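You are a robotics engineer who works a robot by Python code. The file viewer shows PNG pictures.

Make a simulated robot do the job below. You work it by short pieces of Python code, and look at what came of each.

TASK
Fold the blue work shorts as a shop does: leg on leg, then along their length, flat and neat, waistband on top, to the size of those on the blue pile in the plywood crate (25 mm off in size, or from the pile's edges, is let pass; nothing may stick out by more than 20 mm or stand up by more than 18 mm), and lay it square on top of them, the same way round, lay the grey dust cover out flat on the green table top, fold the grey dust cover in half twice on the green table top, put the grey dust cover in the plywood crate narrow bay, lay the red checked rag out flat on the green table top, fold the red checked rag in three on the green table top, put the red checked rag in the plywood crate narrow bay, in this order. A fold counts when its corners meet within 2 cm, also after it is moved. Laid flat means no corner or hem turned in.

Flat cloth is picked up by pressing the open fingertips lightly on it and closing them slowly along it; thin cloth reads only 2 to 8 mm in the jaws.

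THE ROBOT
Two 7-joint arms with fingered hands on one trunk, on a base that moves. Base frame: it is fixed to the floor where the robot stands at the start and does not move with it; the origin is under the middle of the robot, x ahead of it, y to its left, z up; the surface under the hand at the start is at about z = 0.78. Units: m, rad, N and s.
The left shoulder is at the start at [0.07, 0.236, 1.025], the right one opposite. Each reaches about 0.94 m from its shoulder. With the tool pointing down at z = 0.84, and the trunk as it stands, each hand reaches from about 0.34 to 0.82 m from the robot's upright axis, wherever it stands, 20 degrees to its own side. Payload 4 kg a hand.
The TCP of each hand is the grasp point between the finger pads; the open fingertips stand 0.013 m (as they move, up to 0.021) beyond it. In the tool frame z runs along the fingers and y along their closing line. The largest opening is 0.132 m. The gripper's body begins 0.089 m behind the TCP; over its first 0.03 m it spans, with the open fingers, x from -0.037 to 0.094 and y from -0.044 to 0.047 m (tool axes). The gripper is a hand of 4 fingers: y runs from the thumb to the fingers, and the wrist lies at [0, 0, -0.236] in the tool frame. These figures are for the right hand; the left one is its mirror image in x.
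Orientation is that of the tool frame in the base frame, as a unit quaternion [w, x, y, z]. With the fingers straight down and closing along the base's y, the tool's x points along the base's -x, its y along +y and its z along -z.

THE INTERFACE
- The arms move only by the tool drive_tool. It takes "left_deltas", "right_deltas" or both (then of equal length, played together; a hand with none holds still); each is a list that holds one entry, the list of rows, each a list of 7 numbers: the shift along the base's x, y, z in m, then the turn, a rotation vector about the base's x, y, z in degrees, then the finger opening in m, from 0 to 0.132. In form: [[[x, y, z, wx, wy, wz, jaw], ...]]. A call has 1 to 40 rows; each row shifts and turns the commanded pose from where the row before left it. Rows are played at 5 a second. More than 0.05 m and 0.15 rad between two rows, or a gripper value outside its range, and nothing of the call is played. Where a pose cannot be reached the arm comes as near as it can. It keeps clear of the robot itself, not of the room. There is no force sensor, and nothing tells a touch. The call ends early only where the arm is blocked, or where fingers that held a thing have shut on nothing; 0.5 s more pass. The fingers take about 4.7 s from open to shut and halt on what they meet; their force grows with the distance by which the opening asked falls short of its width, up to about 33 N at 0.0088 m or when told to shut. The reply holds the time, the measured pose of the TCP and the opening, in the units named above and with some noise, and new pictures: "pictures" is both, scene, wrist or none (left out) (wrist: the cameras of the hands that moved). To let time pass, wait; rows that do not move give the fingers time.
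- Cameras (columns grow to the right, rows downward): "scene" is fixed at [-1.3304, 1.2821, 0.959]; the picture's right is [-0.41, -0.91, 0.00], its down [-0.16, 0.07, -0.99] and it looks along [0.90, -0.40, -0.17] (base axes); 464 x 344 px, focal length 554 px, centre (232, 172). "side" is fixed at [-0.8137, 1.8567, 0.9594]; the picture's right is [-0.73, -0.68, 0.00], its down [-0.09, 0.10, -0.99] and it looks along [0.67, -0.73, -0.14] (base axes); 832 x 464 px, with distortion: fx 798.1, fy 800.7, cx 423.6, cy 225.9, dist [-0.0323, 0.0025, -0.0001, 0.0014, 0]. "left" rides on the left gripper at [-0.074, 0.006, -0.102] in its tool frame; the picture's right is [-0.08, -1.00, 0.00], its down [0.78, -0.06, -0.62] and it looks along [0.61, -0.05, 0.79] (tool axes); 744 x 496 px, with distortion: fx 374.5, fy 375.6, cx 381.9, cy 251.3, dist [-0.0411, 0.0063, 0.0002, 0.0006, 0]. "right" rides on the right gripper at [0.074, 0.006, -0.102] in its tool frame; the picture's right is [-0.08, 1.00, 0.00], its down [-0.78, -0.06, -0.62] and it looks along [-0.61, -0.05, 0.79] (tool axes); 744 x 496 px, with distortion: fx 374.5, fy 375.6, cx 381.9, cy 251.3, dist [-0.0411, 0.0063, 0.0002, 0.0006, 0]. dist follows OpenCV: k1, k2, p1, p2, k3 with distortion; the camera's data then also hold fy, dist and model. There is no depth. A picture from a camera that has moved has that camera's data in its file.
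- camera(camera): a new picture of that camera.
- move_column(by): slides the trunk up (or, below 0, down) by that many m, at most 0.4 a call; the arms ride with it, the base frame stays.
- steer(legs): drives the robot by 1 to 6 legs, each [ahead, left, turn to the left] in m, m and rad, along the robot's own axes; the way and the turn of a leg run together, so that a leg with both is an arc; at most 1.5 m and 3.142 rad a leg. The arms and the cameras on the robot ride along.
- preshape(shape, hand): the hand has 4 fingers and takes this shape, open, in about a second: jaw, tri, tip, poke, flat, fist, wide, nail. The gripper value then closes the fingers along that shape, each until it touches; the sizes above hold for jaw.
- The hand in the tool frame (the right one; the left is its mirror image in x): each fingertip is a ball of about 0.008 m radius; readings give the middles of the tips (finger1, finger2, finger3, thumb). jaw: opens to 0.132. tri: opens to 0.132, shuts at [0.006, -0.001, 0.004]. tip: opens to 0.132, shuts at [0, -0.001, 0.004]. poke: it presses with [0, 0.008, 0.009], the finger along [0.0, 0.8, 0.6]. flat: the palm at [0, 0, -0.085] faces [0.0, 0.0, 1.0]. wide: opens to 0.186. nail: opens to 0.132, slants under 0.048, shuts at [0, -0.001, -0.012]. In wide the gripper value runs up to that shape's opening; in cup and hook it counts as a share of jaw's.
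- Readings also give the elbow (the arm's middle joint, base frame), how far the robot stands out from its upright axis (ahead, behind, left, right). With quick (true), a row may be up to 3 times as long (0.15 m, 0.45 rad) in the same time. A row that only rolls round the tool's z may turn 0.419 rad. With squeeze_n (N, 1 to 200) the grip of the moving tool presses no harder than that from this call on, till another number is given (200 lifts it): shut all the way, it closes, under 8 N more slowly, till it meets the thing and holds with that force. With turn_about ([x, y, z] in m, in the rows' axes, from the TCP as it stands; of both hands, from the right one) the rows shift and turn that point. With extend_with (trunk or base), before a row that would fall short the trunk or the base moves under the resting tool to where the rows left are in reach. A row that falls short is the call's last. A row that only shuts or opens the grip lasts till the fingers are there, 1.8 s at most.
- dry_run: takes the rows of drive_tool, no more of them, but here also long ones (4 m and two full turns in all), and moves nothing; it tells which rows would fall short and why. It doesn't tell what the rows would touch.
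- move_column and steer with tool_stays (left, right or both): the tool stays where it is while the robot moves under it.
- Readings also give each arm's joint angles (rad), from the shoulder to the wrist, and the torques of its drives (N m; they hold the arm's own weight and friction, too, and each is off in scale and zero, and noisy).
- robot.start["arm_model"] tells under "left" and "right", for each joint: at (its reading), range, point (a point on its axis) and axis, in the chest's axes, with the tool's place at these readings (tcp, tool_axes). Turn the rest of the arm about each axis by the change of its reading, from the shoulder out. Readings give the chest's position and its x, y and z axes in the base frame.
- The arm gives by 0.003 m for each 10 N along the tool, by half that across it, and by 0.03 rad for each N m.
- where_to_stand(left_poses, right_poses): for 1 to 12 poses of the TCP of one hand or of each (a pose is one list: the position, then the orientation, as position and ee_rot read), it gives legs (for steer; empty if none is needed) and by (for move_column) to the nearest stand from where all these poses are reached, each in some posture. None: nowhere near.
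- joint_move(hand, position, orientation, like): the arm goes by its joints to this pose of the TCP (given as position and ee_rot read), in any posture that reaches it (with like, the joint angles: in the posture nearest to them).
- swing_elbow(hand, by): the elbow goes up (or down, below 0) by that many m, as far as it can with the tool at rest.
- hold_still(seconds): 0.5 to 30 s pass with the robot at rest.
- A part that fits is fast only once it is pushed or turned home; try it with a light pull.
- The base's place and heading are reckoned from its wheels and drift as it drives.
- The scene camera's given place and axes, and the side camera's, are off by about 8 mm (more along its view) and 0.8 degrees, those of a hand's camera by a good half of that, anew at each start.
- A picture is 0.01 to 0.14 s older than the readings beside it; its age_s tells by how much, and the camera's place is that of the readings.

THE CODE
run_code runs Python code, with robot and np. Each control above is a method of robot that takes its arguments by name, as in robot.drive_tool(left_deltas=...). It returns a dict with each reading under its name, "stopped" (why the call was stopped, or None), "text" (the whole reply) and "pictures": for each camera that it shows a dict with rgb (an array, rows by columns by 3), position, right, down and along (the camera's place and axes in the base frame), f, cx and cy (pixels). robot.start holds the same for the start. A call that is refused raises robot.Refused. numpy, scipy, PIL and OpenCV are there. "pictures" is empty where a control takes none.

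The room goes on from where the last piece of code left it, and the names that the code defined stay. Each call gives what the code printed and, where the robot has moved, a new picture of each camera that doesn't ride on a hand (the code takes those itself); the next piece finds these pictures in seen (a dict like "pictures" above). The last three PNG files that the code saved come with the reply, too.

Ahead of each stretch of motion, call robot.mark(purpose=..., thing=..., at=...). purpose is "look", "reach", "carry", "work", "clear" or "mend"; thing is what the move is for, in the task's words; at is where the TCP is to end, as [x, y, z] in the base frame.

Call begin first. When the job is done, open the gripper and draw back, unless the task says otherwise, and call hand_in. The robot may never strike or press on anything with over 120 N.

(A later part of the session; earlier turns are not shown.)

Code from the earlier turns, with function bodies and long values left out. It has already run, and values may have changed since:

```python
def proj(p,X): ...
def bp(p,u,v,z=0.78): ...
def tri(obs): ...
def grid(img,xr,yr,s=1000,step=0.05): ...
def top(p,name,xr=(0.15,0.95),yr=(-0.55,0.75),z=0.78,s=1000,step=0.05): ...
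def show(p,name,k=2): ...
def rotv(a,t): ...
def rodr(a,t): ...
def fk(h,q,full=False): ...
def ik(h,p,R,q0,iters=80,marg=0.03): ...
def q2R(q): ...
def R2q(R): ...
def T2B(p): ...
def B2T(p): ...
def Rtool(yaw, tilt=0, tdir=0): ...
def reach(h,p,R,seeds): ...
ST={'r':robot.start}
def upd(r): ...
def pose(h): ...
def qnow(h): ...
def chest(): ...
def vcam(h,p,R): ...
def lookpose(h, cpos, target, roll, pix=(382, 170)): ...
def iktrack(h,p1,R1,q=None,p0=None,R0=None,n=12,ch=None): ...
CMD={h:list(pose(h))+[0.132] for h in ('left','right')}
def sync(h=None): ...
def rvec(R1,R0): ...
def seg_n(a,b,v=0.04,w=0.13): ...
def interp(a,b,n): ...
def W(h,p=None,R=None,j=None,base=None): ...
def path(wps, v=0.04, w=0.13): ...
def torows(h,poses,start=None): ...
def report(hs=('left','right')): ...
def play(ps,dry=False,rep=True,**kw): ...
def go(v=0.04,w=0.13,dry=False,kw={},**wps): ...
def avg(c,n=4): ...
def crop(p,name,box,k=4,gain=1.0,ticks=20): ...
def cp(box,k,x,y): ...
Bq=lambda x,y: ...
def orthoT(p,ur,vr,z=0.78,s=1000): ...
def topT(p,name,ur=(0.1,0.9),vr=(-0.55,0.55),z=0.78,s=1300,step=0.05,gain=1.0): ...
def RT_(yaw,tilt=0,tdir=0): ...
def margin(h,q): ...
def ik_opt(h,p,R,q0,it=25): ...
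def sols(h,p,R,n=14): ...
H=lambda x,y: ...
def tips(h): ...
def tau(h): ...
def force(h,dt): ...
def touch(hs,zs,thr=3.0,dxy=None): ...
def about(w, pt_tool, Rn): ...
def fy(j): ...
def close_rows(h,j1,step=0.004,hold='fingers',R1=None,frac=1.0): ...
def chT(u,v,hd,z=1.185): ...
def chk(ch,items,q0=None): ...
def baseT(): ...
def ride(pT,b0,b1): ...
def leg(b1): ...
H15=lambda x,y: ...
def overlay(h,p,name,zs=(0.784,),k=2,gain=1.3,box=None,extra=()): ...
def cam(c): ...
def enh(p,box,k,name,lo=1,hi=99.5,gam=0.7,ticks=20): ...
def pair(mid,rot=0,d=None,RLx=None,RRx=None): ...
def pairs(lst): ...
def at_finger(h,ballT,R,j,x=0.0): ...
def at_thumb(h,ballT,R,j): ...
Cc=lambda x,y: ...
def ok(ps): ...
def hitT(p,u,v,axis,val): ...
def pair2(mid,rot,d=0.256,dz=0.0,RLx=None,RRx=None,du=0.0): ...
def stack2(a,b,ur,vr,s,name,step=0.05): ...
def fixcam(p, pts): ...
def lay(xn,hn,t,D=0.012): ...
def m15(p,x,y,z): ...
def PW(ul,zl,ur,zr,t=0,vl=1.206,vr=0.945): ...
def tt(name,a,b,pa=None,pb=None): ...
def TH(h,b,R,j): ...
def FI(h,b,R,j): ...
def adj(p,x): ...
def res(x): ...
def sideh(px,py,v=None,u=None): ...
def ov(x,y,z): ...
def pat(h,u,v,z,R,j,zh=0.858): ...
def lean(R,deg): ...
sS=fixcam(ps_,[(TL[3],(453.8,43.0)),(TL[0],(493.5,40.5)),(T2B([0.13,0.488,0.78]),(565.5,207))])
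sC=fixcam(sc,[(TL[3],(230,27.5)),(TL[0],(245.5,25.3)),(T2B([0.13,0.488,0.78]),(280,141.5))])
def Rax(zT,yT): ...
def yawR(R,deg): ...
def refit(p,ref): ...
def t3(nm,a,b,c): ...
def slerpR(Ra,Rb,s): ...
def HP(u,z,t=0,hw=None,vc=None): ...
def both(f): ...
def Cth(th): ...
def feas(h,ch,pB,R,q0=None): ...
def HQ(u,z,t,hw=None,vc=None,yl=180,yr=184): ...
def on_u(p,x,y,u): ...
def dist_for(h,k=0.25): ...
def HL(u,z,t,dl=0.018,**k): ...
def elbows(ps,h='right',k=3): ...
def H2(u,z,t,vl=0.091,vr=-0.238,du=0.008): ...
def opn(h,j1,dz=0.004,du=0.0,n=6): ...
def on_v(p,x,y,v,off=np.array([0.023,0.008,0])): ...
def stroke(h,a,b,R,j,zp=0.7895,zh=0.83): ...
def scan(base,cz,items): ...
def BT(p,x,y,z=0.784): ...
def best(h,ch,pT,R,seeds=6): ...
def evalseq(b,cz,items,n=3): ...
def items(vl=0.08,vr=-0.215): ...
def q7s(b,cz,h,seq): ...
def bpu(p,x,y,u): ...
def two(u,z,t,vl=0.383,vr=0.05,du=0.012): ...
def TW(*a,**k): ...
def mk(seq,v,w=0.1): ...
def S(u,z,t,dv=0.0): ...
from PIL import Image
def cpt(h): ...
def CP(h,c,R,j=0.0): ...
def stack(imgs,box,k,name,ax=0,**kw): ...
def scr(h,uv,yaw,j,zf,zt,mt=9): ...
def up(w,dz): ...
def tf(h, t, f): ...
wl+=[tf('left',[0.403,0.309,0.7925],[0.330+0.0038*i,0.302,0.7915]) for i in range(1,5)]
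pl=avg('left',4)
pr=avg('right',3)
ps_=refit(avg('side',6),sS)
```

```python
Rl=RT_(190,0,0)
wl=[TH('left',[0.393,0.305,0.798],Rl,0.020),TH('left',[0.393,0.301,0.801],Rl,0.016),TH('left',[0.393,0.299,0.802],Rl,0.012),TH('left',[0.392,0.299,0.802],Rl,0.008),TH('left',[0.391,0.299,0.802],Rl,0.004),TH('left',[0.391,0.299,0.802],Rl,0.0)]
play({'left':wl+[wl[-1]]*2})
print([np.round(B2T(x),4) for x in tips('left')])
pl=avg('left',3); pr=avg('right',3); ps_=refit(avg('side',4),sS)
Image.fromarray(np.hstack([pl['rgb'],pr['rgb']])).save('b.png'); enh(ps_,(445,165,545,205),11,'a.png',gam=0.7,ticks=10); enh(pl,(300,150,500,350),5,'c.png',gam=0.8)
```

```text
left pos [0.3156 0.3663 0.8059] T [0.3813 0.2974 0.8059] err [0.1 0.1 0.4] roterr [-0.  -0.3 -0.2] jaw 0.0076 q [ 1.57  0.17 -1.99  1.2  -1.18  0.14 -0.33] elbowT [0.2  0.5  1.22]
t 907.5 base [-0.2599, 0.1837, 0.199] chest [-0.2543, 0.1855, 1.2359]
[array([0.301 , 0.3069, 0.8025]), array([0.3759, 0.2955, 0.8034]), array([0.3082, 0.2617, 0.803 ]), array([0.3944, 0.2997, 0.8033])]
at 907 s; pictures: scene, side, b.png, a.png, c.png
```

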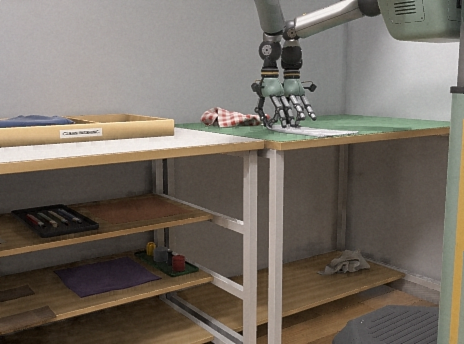

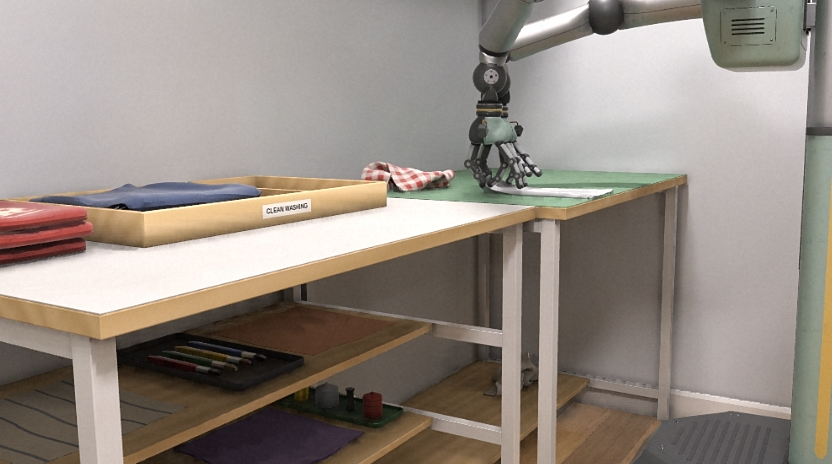

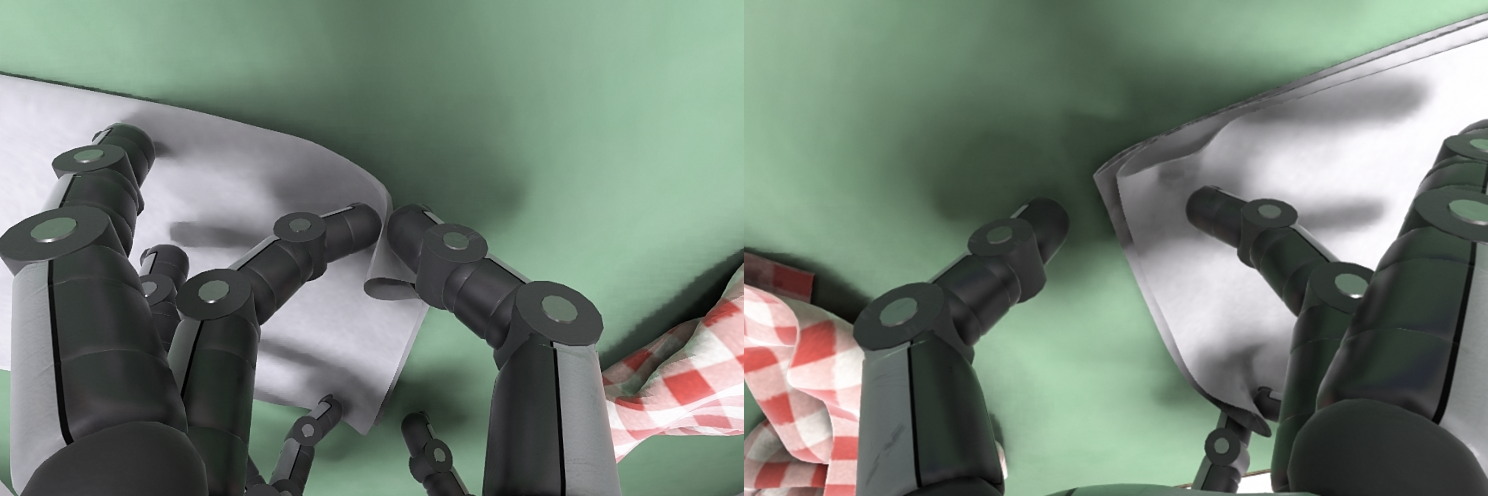

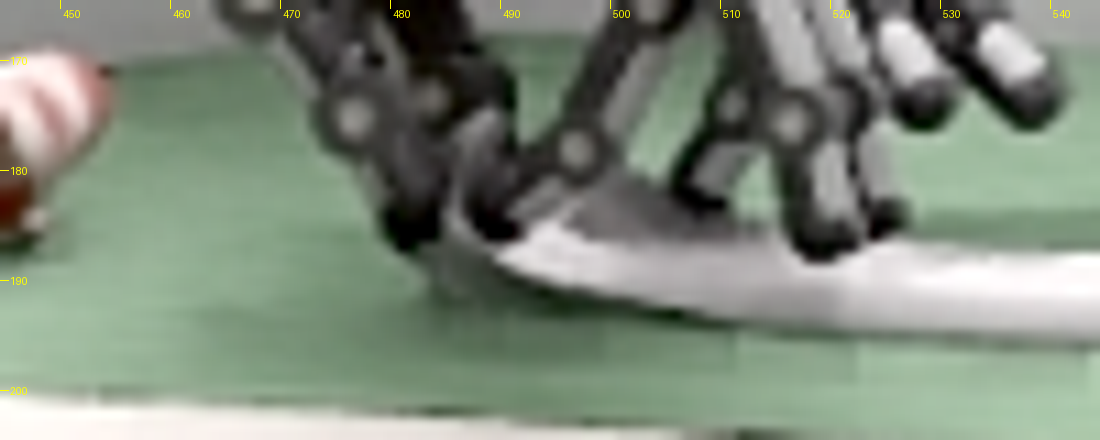

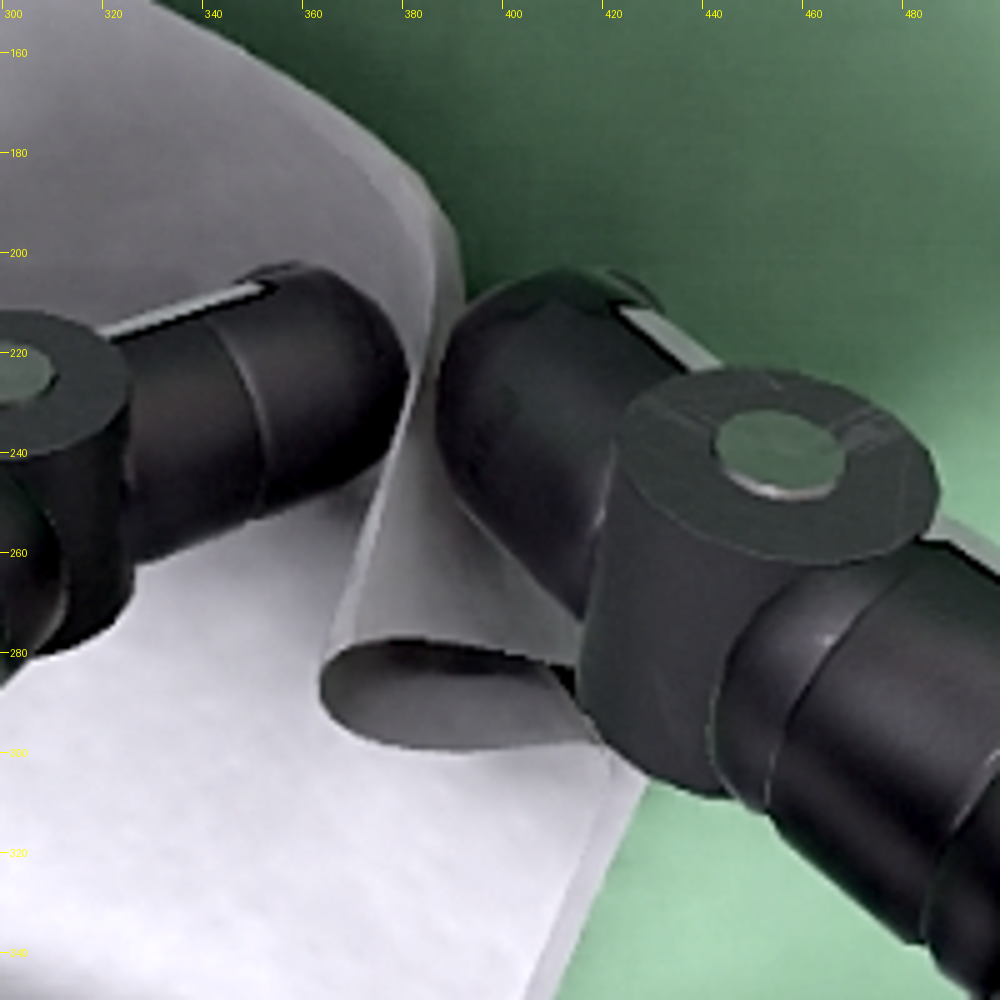

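```python
p,R,j=CMD['left']
ps=path({'left':[(p+T2B([-0.002,-0.006,0.042]),R,0.0)]},v=0.008); play(ps)
pl=avg('left',4); pr=avg('right',4); ps_=refit(avg('side',4),sS)
Image.fromarray(np.hstack([pl['rgb'],pr['rgb']])).save('b.png'); enh(ps_,(445,155,565,205),10,'a.png',gam=0.7,ticks=10); enh(pr,(280,100,520,300),4,'c.png',gam=0.8)
```

```text
left pos [0.3152 0.3604 0.8481] T [0.3797 0.2917 0.8481] err [0.5 0.5 0.6] roterr [-0.  -0.3 -0.2] jaw 0.0056 q [ 1.64  0.18 -1.95  1.26 -1.24  0.17 -0.3 ] elbowT [0.2  0.5  1.25]
t 909.1 base [-0.2599, 0.1837, 0.199] chest [-0.2544, 0.1854, 1.2359]
at 909 s; pictures: scene, side, b.png, a.png, c.png
```

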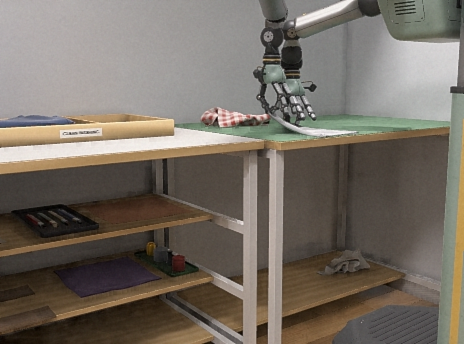

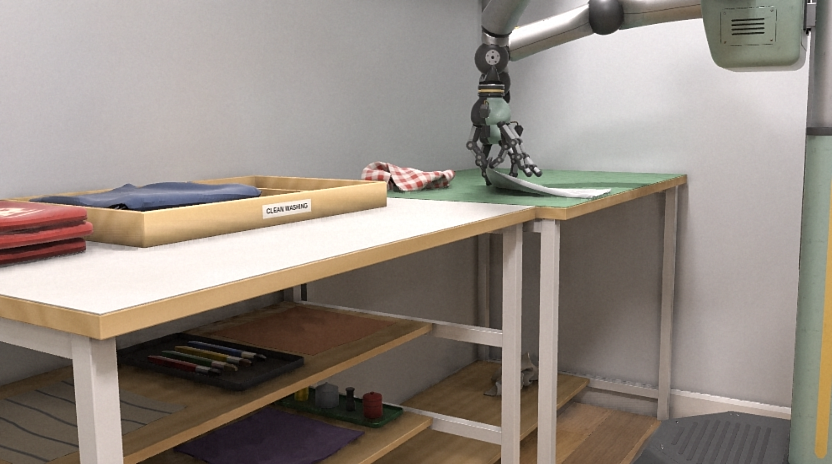

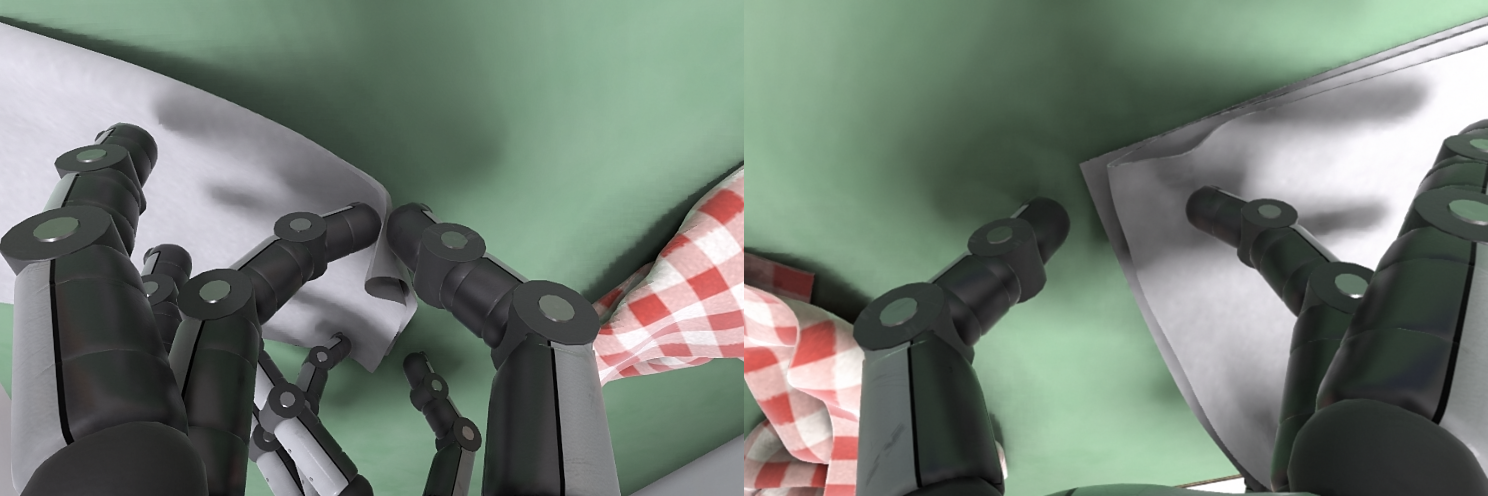

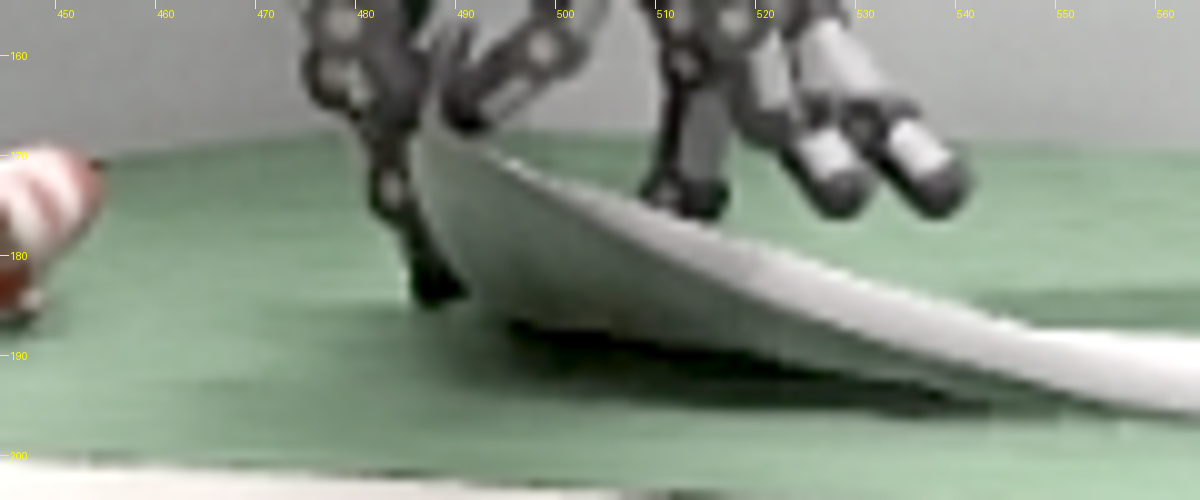

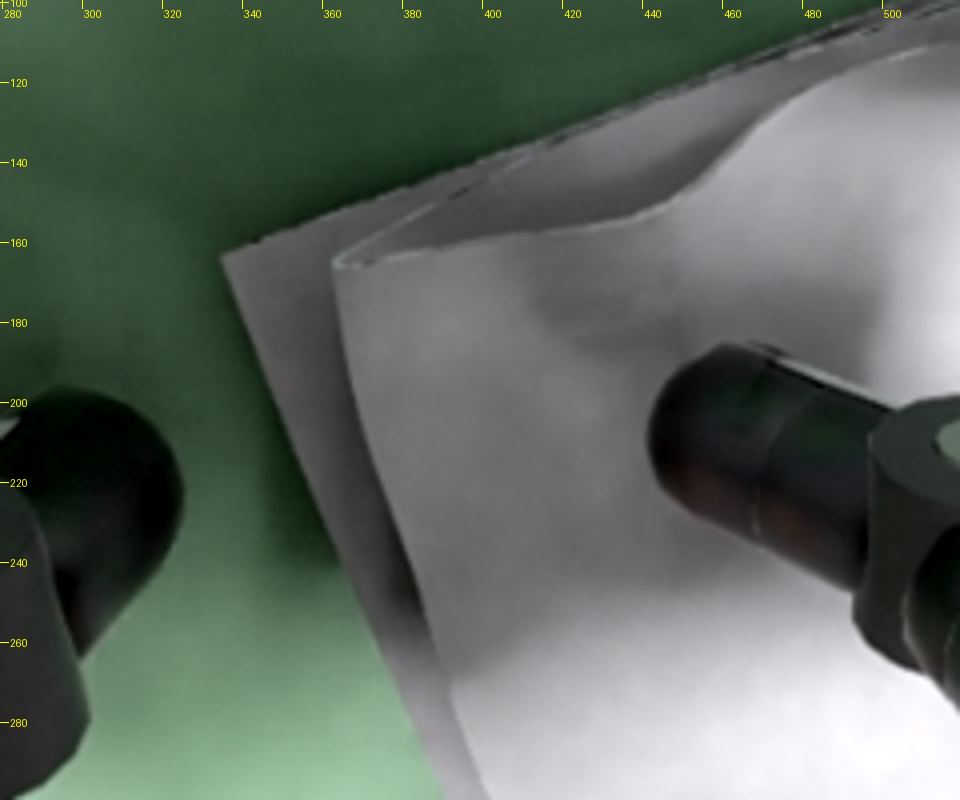

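```python
enh(pl,(320,290,440,400),9,'a.png',gam=0.8,ticks=10)
print('low tip',BT(pr,335,163,0.783),BT(pr,335,163,0.788),'top tip',BT(pr,363,165,0.79),BT(pr,363,165,0.795))
print([np.round(B2T(x),4) for x in tips('right')])
enh(pr,(300,140,620,496),3,'b.png',gam=0.8)
```

```text
low tip [0.427 0.137 0.783] [0.426 0.135 0.788] top tip [0.417 0.138 0.79 ] [0.417 0.135 0.795]
[array([0.3159, 0.1524, 0.8194]), array([0.3893, 0.1604, 0.7989]), array([0.3225, 0.1974, 0.8206]), array([0.445 , 0.1483, 0.796 ])]
at 909 s; pictures: a.png, b.png
```

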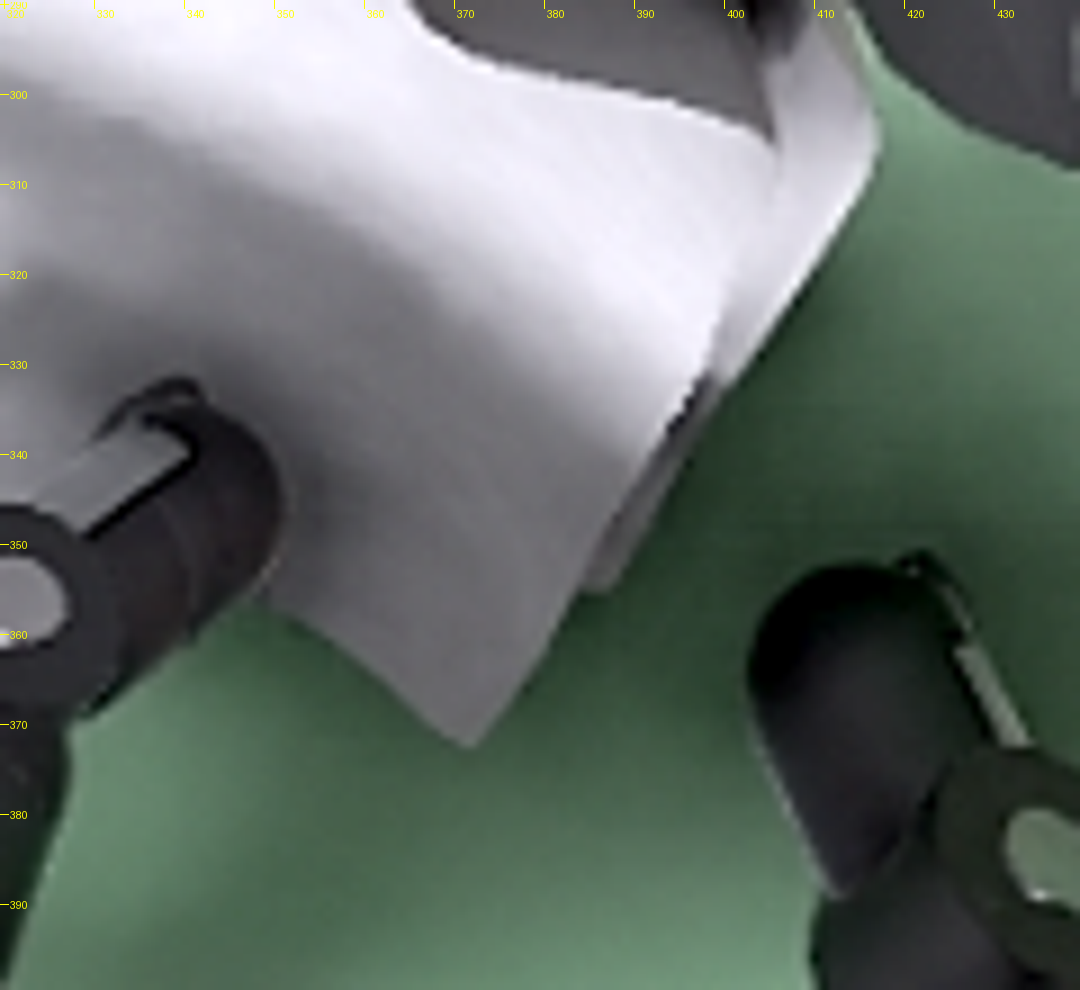

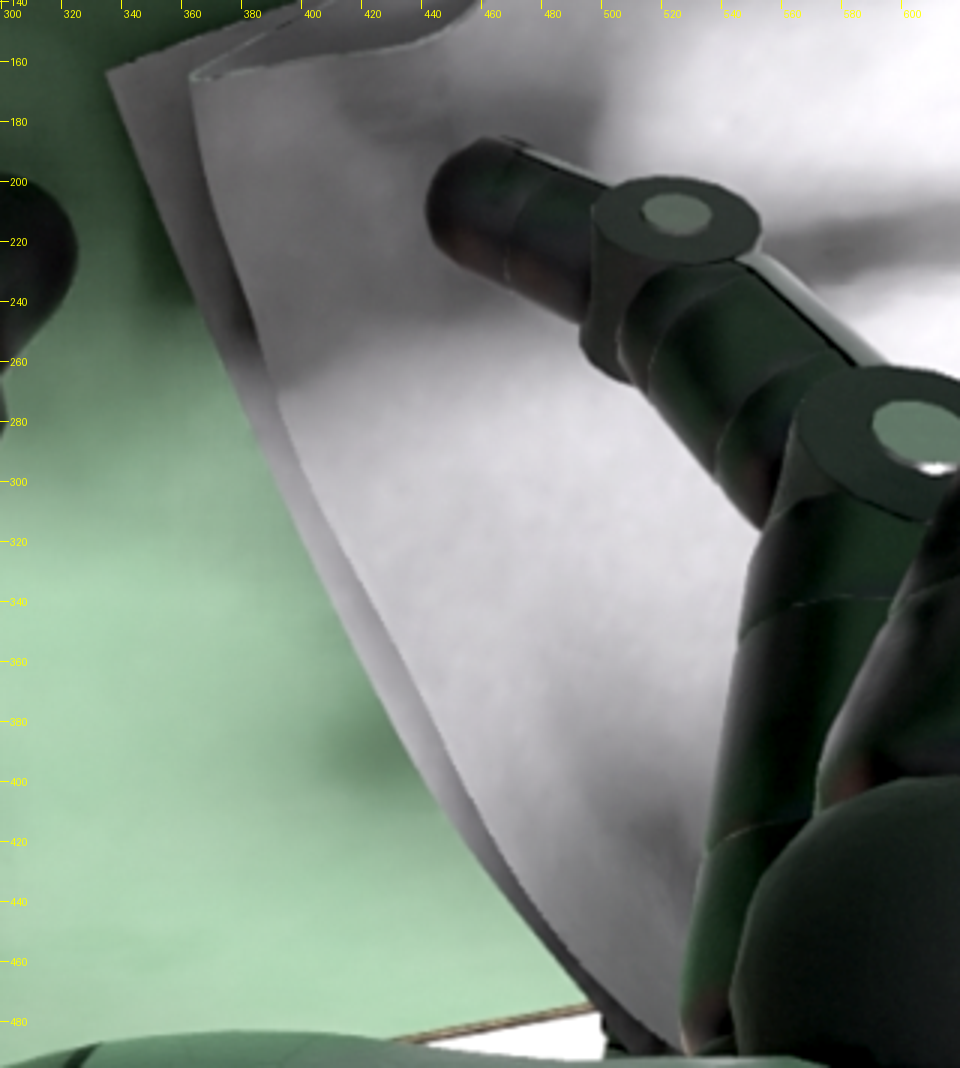

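```python
p,R,j=CMD['left']; uvR=(0.392,0.150)
a0=scr('right',(0.391,0.156),190,0.044,0.801,0.798); a1=scr('right',uvR,215,0.046,0.7975,0.794); a2=scr('right',uvR,215,0.046,0.7945,0.7915)
ps=path({'left':[(p+T2B([-0.001,-0.004,0.012]),R,0.0),(p+T2B([-0.002,-0.009,0.023]),R,0.0),(p+T2B([-0.002,-0.009,0.024]),R,0.0)],'right':[a0,a1,a2]},v=0.006,w=0.12)
print(len(ps['left']))
if ok(ps):
    play(ps); print([np.round(B2T(x),4) for x in tips('right')])
    pl=avg('left',3); pr=avg('right',3); ps_=refit(avg('side',4),sS)
    Image.fromarray(np.hstack([pl['rgb'],pr['rgb']])).save('b.png'); enh(ps_,(445,145,565,205),10,'a.png',gam=0.7,ticks=10)
```

```text
9
every row is in reach
left fingertips at the last pose, as now bent (base frame): [[0.234, 0.345, 0.867], [0.31, 0.349, 0.868], [0.251, 0.302, 0.868], [0.326, 0.356, 0.869]]
right fingertips at the last pose, as now bent (base frame): [[0.324, 0.159, 0.814], [0.357, 0.226, 0.795], [0.29, 0.19, 0.816], [0.397, 0.268, 0.792]]
left pos [0.3152 0.3522 0.8703] T [0.3781 0.2836 0.8703] err [ 0.7  1.5 -1.2] roterr [-0.  -0.3 -0.2] jaw 0.0056 q [ 1.67  0.17 -1.92  1.27 -1.28  0.19 -0.29] elbowT [0.2  0.5  1.26]
right pos [0.3774 0.247  0.7977] T [0.4185 0.1683 0.7977] err [1.1 0.9 0.1] roterr [ 0.   0.4 -0.1] jaw 0.0446 q [ 1.51 -0.04 -2.04  0.74 -1.26  0.31 -1.35] elbowT [0.2  0.04 1.2 ]
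t 912.0 base [-0.2599, 0.1837, 0.199] chest [-0.2541, 0.1857, 1.2339]
[array([0.3509, 0.0932, 0.8148]), array([0.393 , 0.1502, 0.7952]), array([0.3226, 0.1288, 0.8163]), array([0.4445, 0.186 , 0.7919])]
at 912 s; pictures: scene, side, b.png, a.png
```

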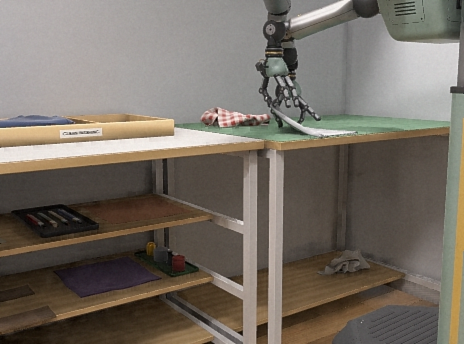

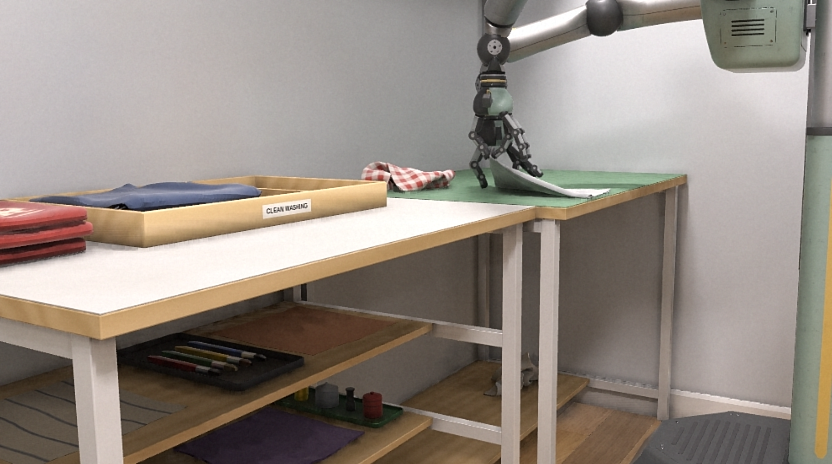

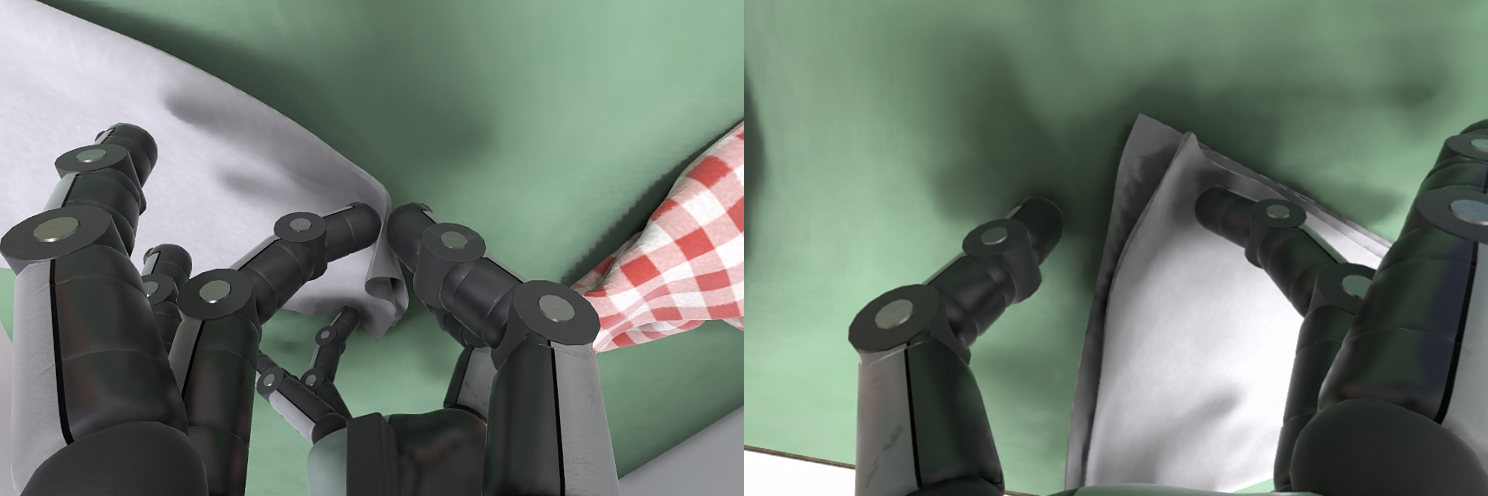

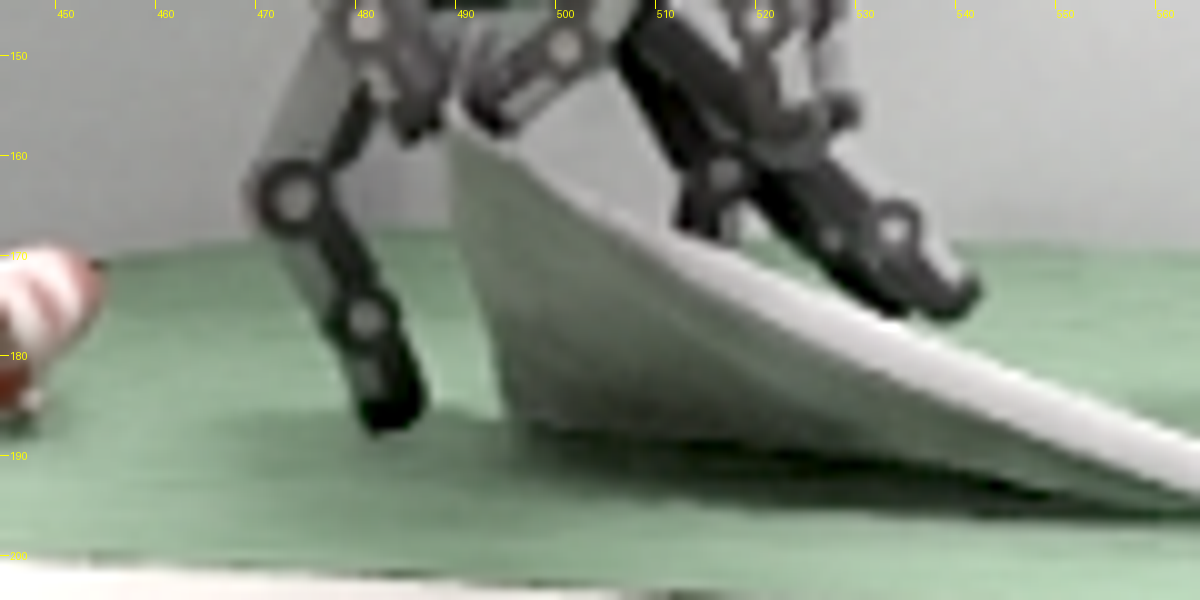

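```python
enh(pr,(320,90,560,300),4,'a.png',gam=0.7,ticks=10)
print('low tip',BT(pr,395,113,0.783),'top tip',BT(pr,446,132,0.788),BT(pr,446,132,0.795))
print('low edge',[BT(pr,*q,z) for q,z in [((376,150),0.788),((360,215),0.797),((348,290),0.808)]],'top edge',[BT(pr,*q,z) for q,z in [((410,190),0.797),((378,245),0.805)]])
```

```text
low tip [0.429 0.138 0.783] top tip [0.413 0.134 0.788] [0.416 0.132 0.795]
low edge [array([0.43 , 0.15 , 0.788]), array([0.426, 0.169, 0.797]), array([0.418, 0.192, 0.808])] top edge [array([0.416, 0.153, 0.797]), array([0.418, 0.172, 0.805])]
at 912 s; pictures: a.png
```

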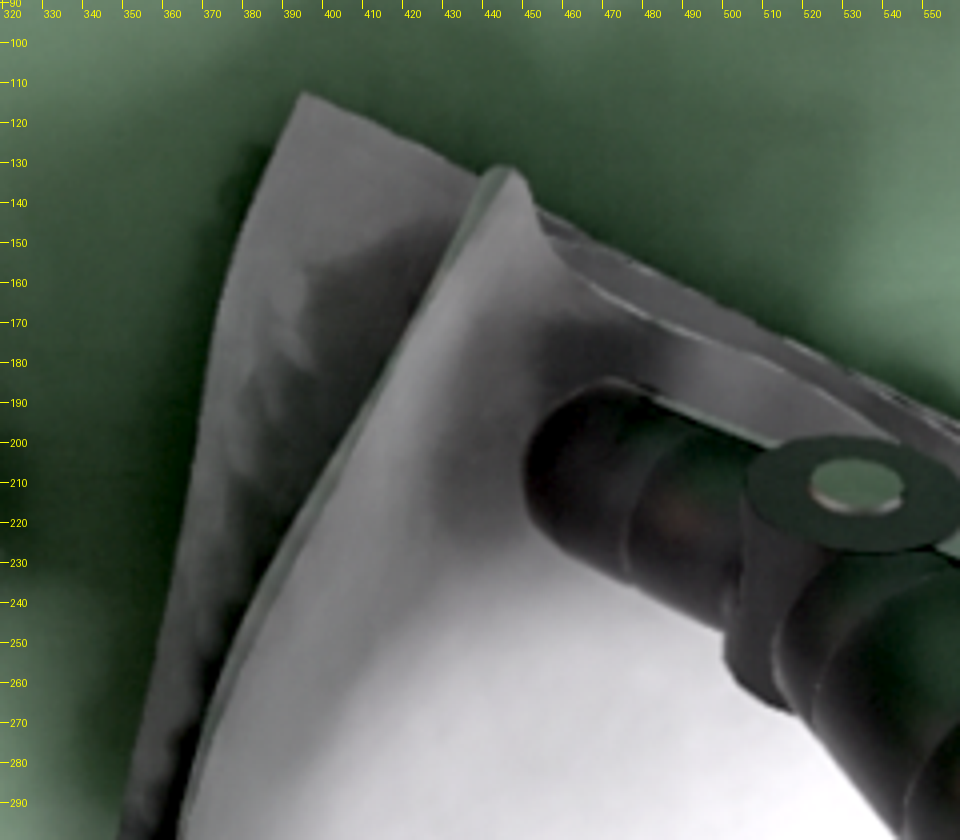

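```python
js=np.linspace(0.042,0,12)
wr=[scr('right',(0.392+0.004*s,0.150+0.001*s),215,j,0.7945+0.001*max(0,s-0.7)/0.3,0.7917+0.002*max(0,s-0.6)/0.4,mt=6) for j,s in zip(js,np.linspace(0,1,12))]
play({'right':wr+[wr[-1]]*2}); print([np.round(B2T(x),4) for x in tips('right')])
pl=avg('left',3); pr=avg('right',3); ps_=refit(avg('side',4),sS)
Image.fromarray(np.hstack([pl['rgb'],pr['rgb']])).save('b.png'); enh(pr,(280,100,480,330),4,'a.png',gam=0.7,ticks=10)
```

```text
right pos [0.3645 0.2319 0.8004] T [0.4029 0.156  0.8004] err [0.3 0.5 0.7] roterr [ 0.1  0.1 -0.3] jaw 0.0076 q [ 1.52  0.   -2.02  0.82 -1.3   0.3  -1.33] elbowT [0.2  0.02 1.2 ]
t 915.4 base [-0.2599, 0.1837, 0.199] chest [-0.2543, 0.1855, 1.2339]
[array([0.3479, 0.0905, 0.8083]), array([0.3987, 0.1526, 0.799 ]), array([0.3204, 0.1274, 0.8085]), array([0.4131, 0.1632, 0.7958])]
at 915 s; pictures: scene, side, b.png, a.png
```

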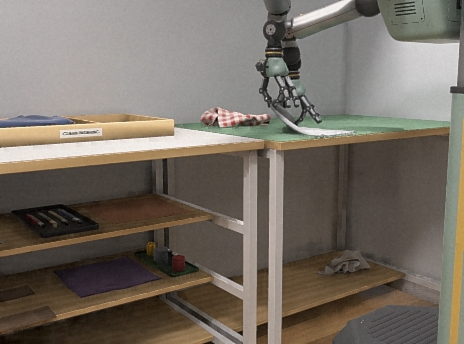

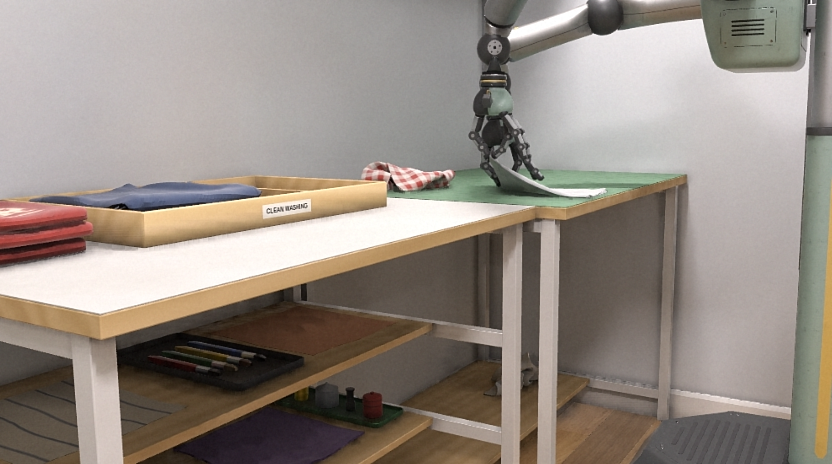

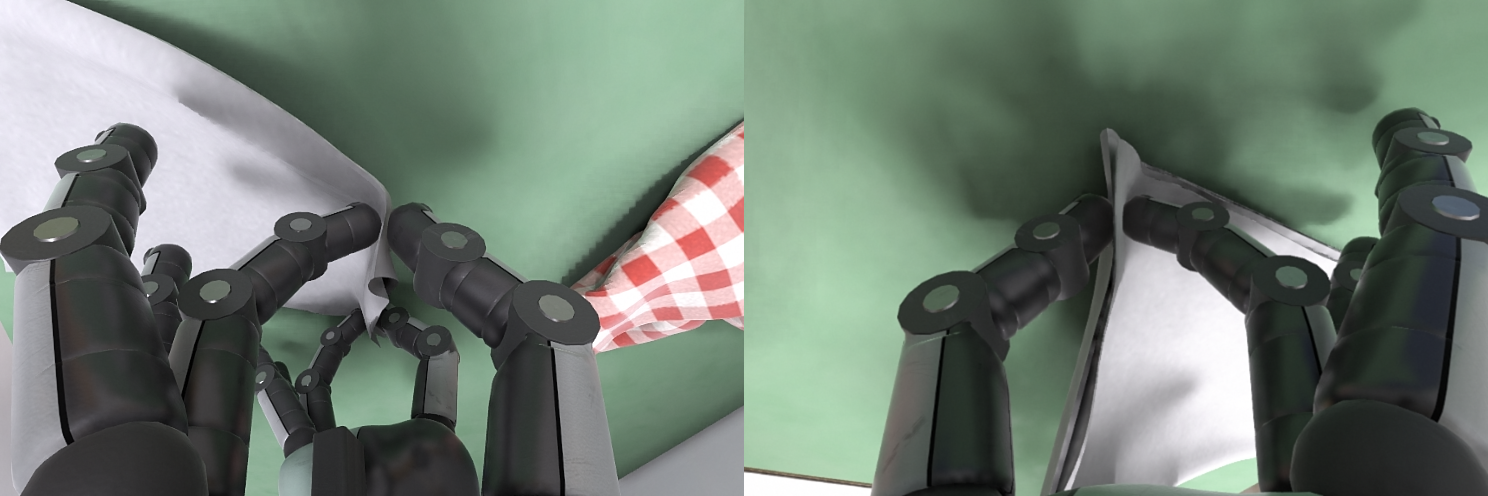

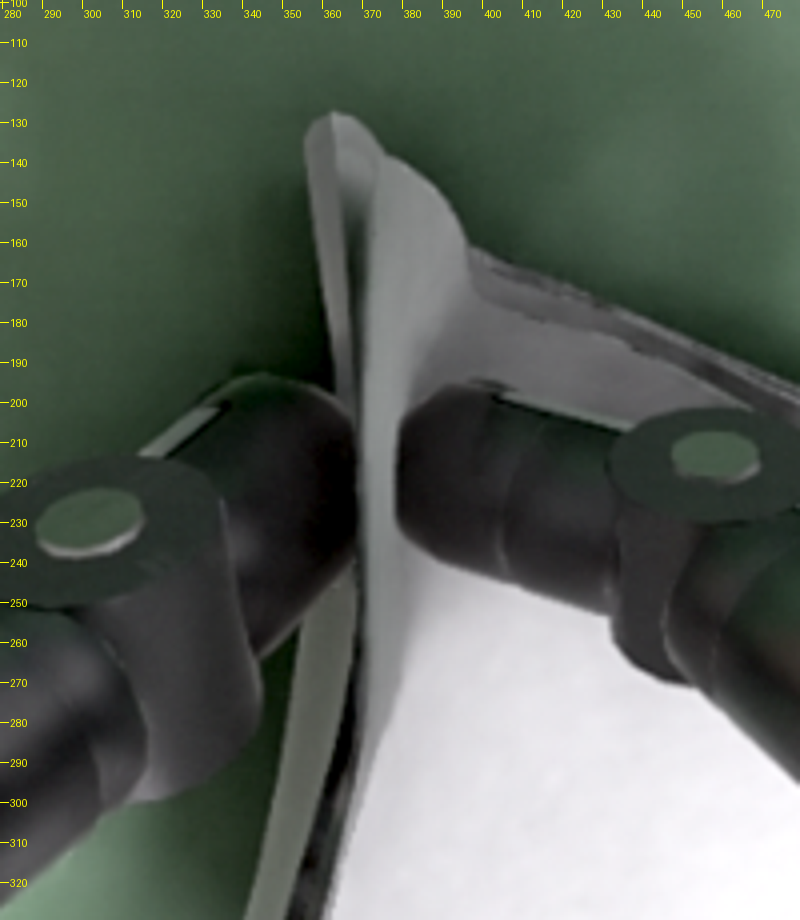

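```python
OFF={h:cpt(h) for h in CMD}; print(OFF)
wl=[CP('left',[0.380,0.292,0.872],RT_(190,0,0)),CP('left',[0.372,0.298,0.89],RT_(189,0,0)),CP('left',[0.33,0.299,0.98],RT_(187,3,0)),CP('left',[0.275,0.299,1.06],RT_(185,6,0)),CP('left',[0.26,0.299,1.125],RT_(185,8,0))]
wr=[CP('right',[0.403,0.154,0.83],RT_(205,2,205)),CP('right',[0.383,0.151,0.89],RT_(188,0,0)),CP('right',[0.336,0.151,0.987],RT_(178,3,0)),CP('right',[0.277,0.151,1.068],RT_(176,6,0)),CP('right',[0.26,0.151,1.133],RT_(176,8,0))]
ps=path({'left':wl,'right':wr},v=[0.01,0.016,0.022,0.02,0.014],w=0.1)
print(len(ps['left']))
if ok(ps):
    robot.mark(purpose='carry',thing='grey dust cover',at=[float(x) for x in T2B([0.76,0.85,0.81])])
    play(ps)
    pl=avg('left',3); pr=avg('right',3); ps_=refit(avg('side',4),sS); pc_=refit(avg('scene',4),sC)
    Image.fromarray(np.hstack([pl['rgb'],pr['rgb']])).save('b.png'); enh(ps_,(480,20,640,200),5,'a.png',gam=0.8,ticks=10); enh(pc_,(250,0,370,130),7,'c.png',gam=0.8,ticks=10)
```

```text
{'left': array([-0.0001, -0.0028,  0.0036]), 'right': array([ 0.0002, -0.0039,  0.0027])}
24
every row is in reach
left fingertips at the last pose, as now bent (base frame): [[0.114, 0.345, 1.112], [0.189, 0.343, 1.122], [0.127, 0.301, 1.112], [0.206, 0.348, 1.126]]
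right fingertips at the last pose, as now bent (base frame): [[0.142, 0.166, 1.123], [0.216, 0.199, 1.133], [0.134, 0.211, 1.123], [0.234, 0.201, 1.135]]
left pos [0.1931 0.344  1.1279] T [0.2568 0.2995 1.1279] err [-0.1  0.8 -0.2] roterr [-0.  -0.5 -0.3] jaw 0.0054 q [ 2.43  0.36 -1.97  1.97 -1.19  0.56  0.1 ] elbowT [0.08 0.56 1.48]
right pos [0.2192 0.1983 1.1363] T [0.2538 0.1515 1.1363] err [-2.  -0.3  1.2] roterr [-0.2  0.2 -0.2] jaw 0.0072 q [ 2.43  0.39 -1.95  1.97 -1.24  0.58  0.05] elbowT [ 0.08 -0.11  1.48]
t 920.7 base [-0.2599, 0.1837, 0.199] chest [-0.2566, 0.1849, 1.2353]
at 922 s; pictures: scene, side, b.png, a.png, c.png
```

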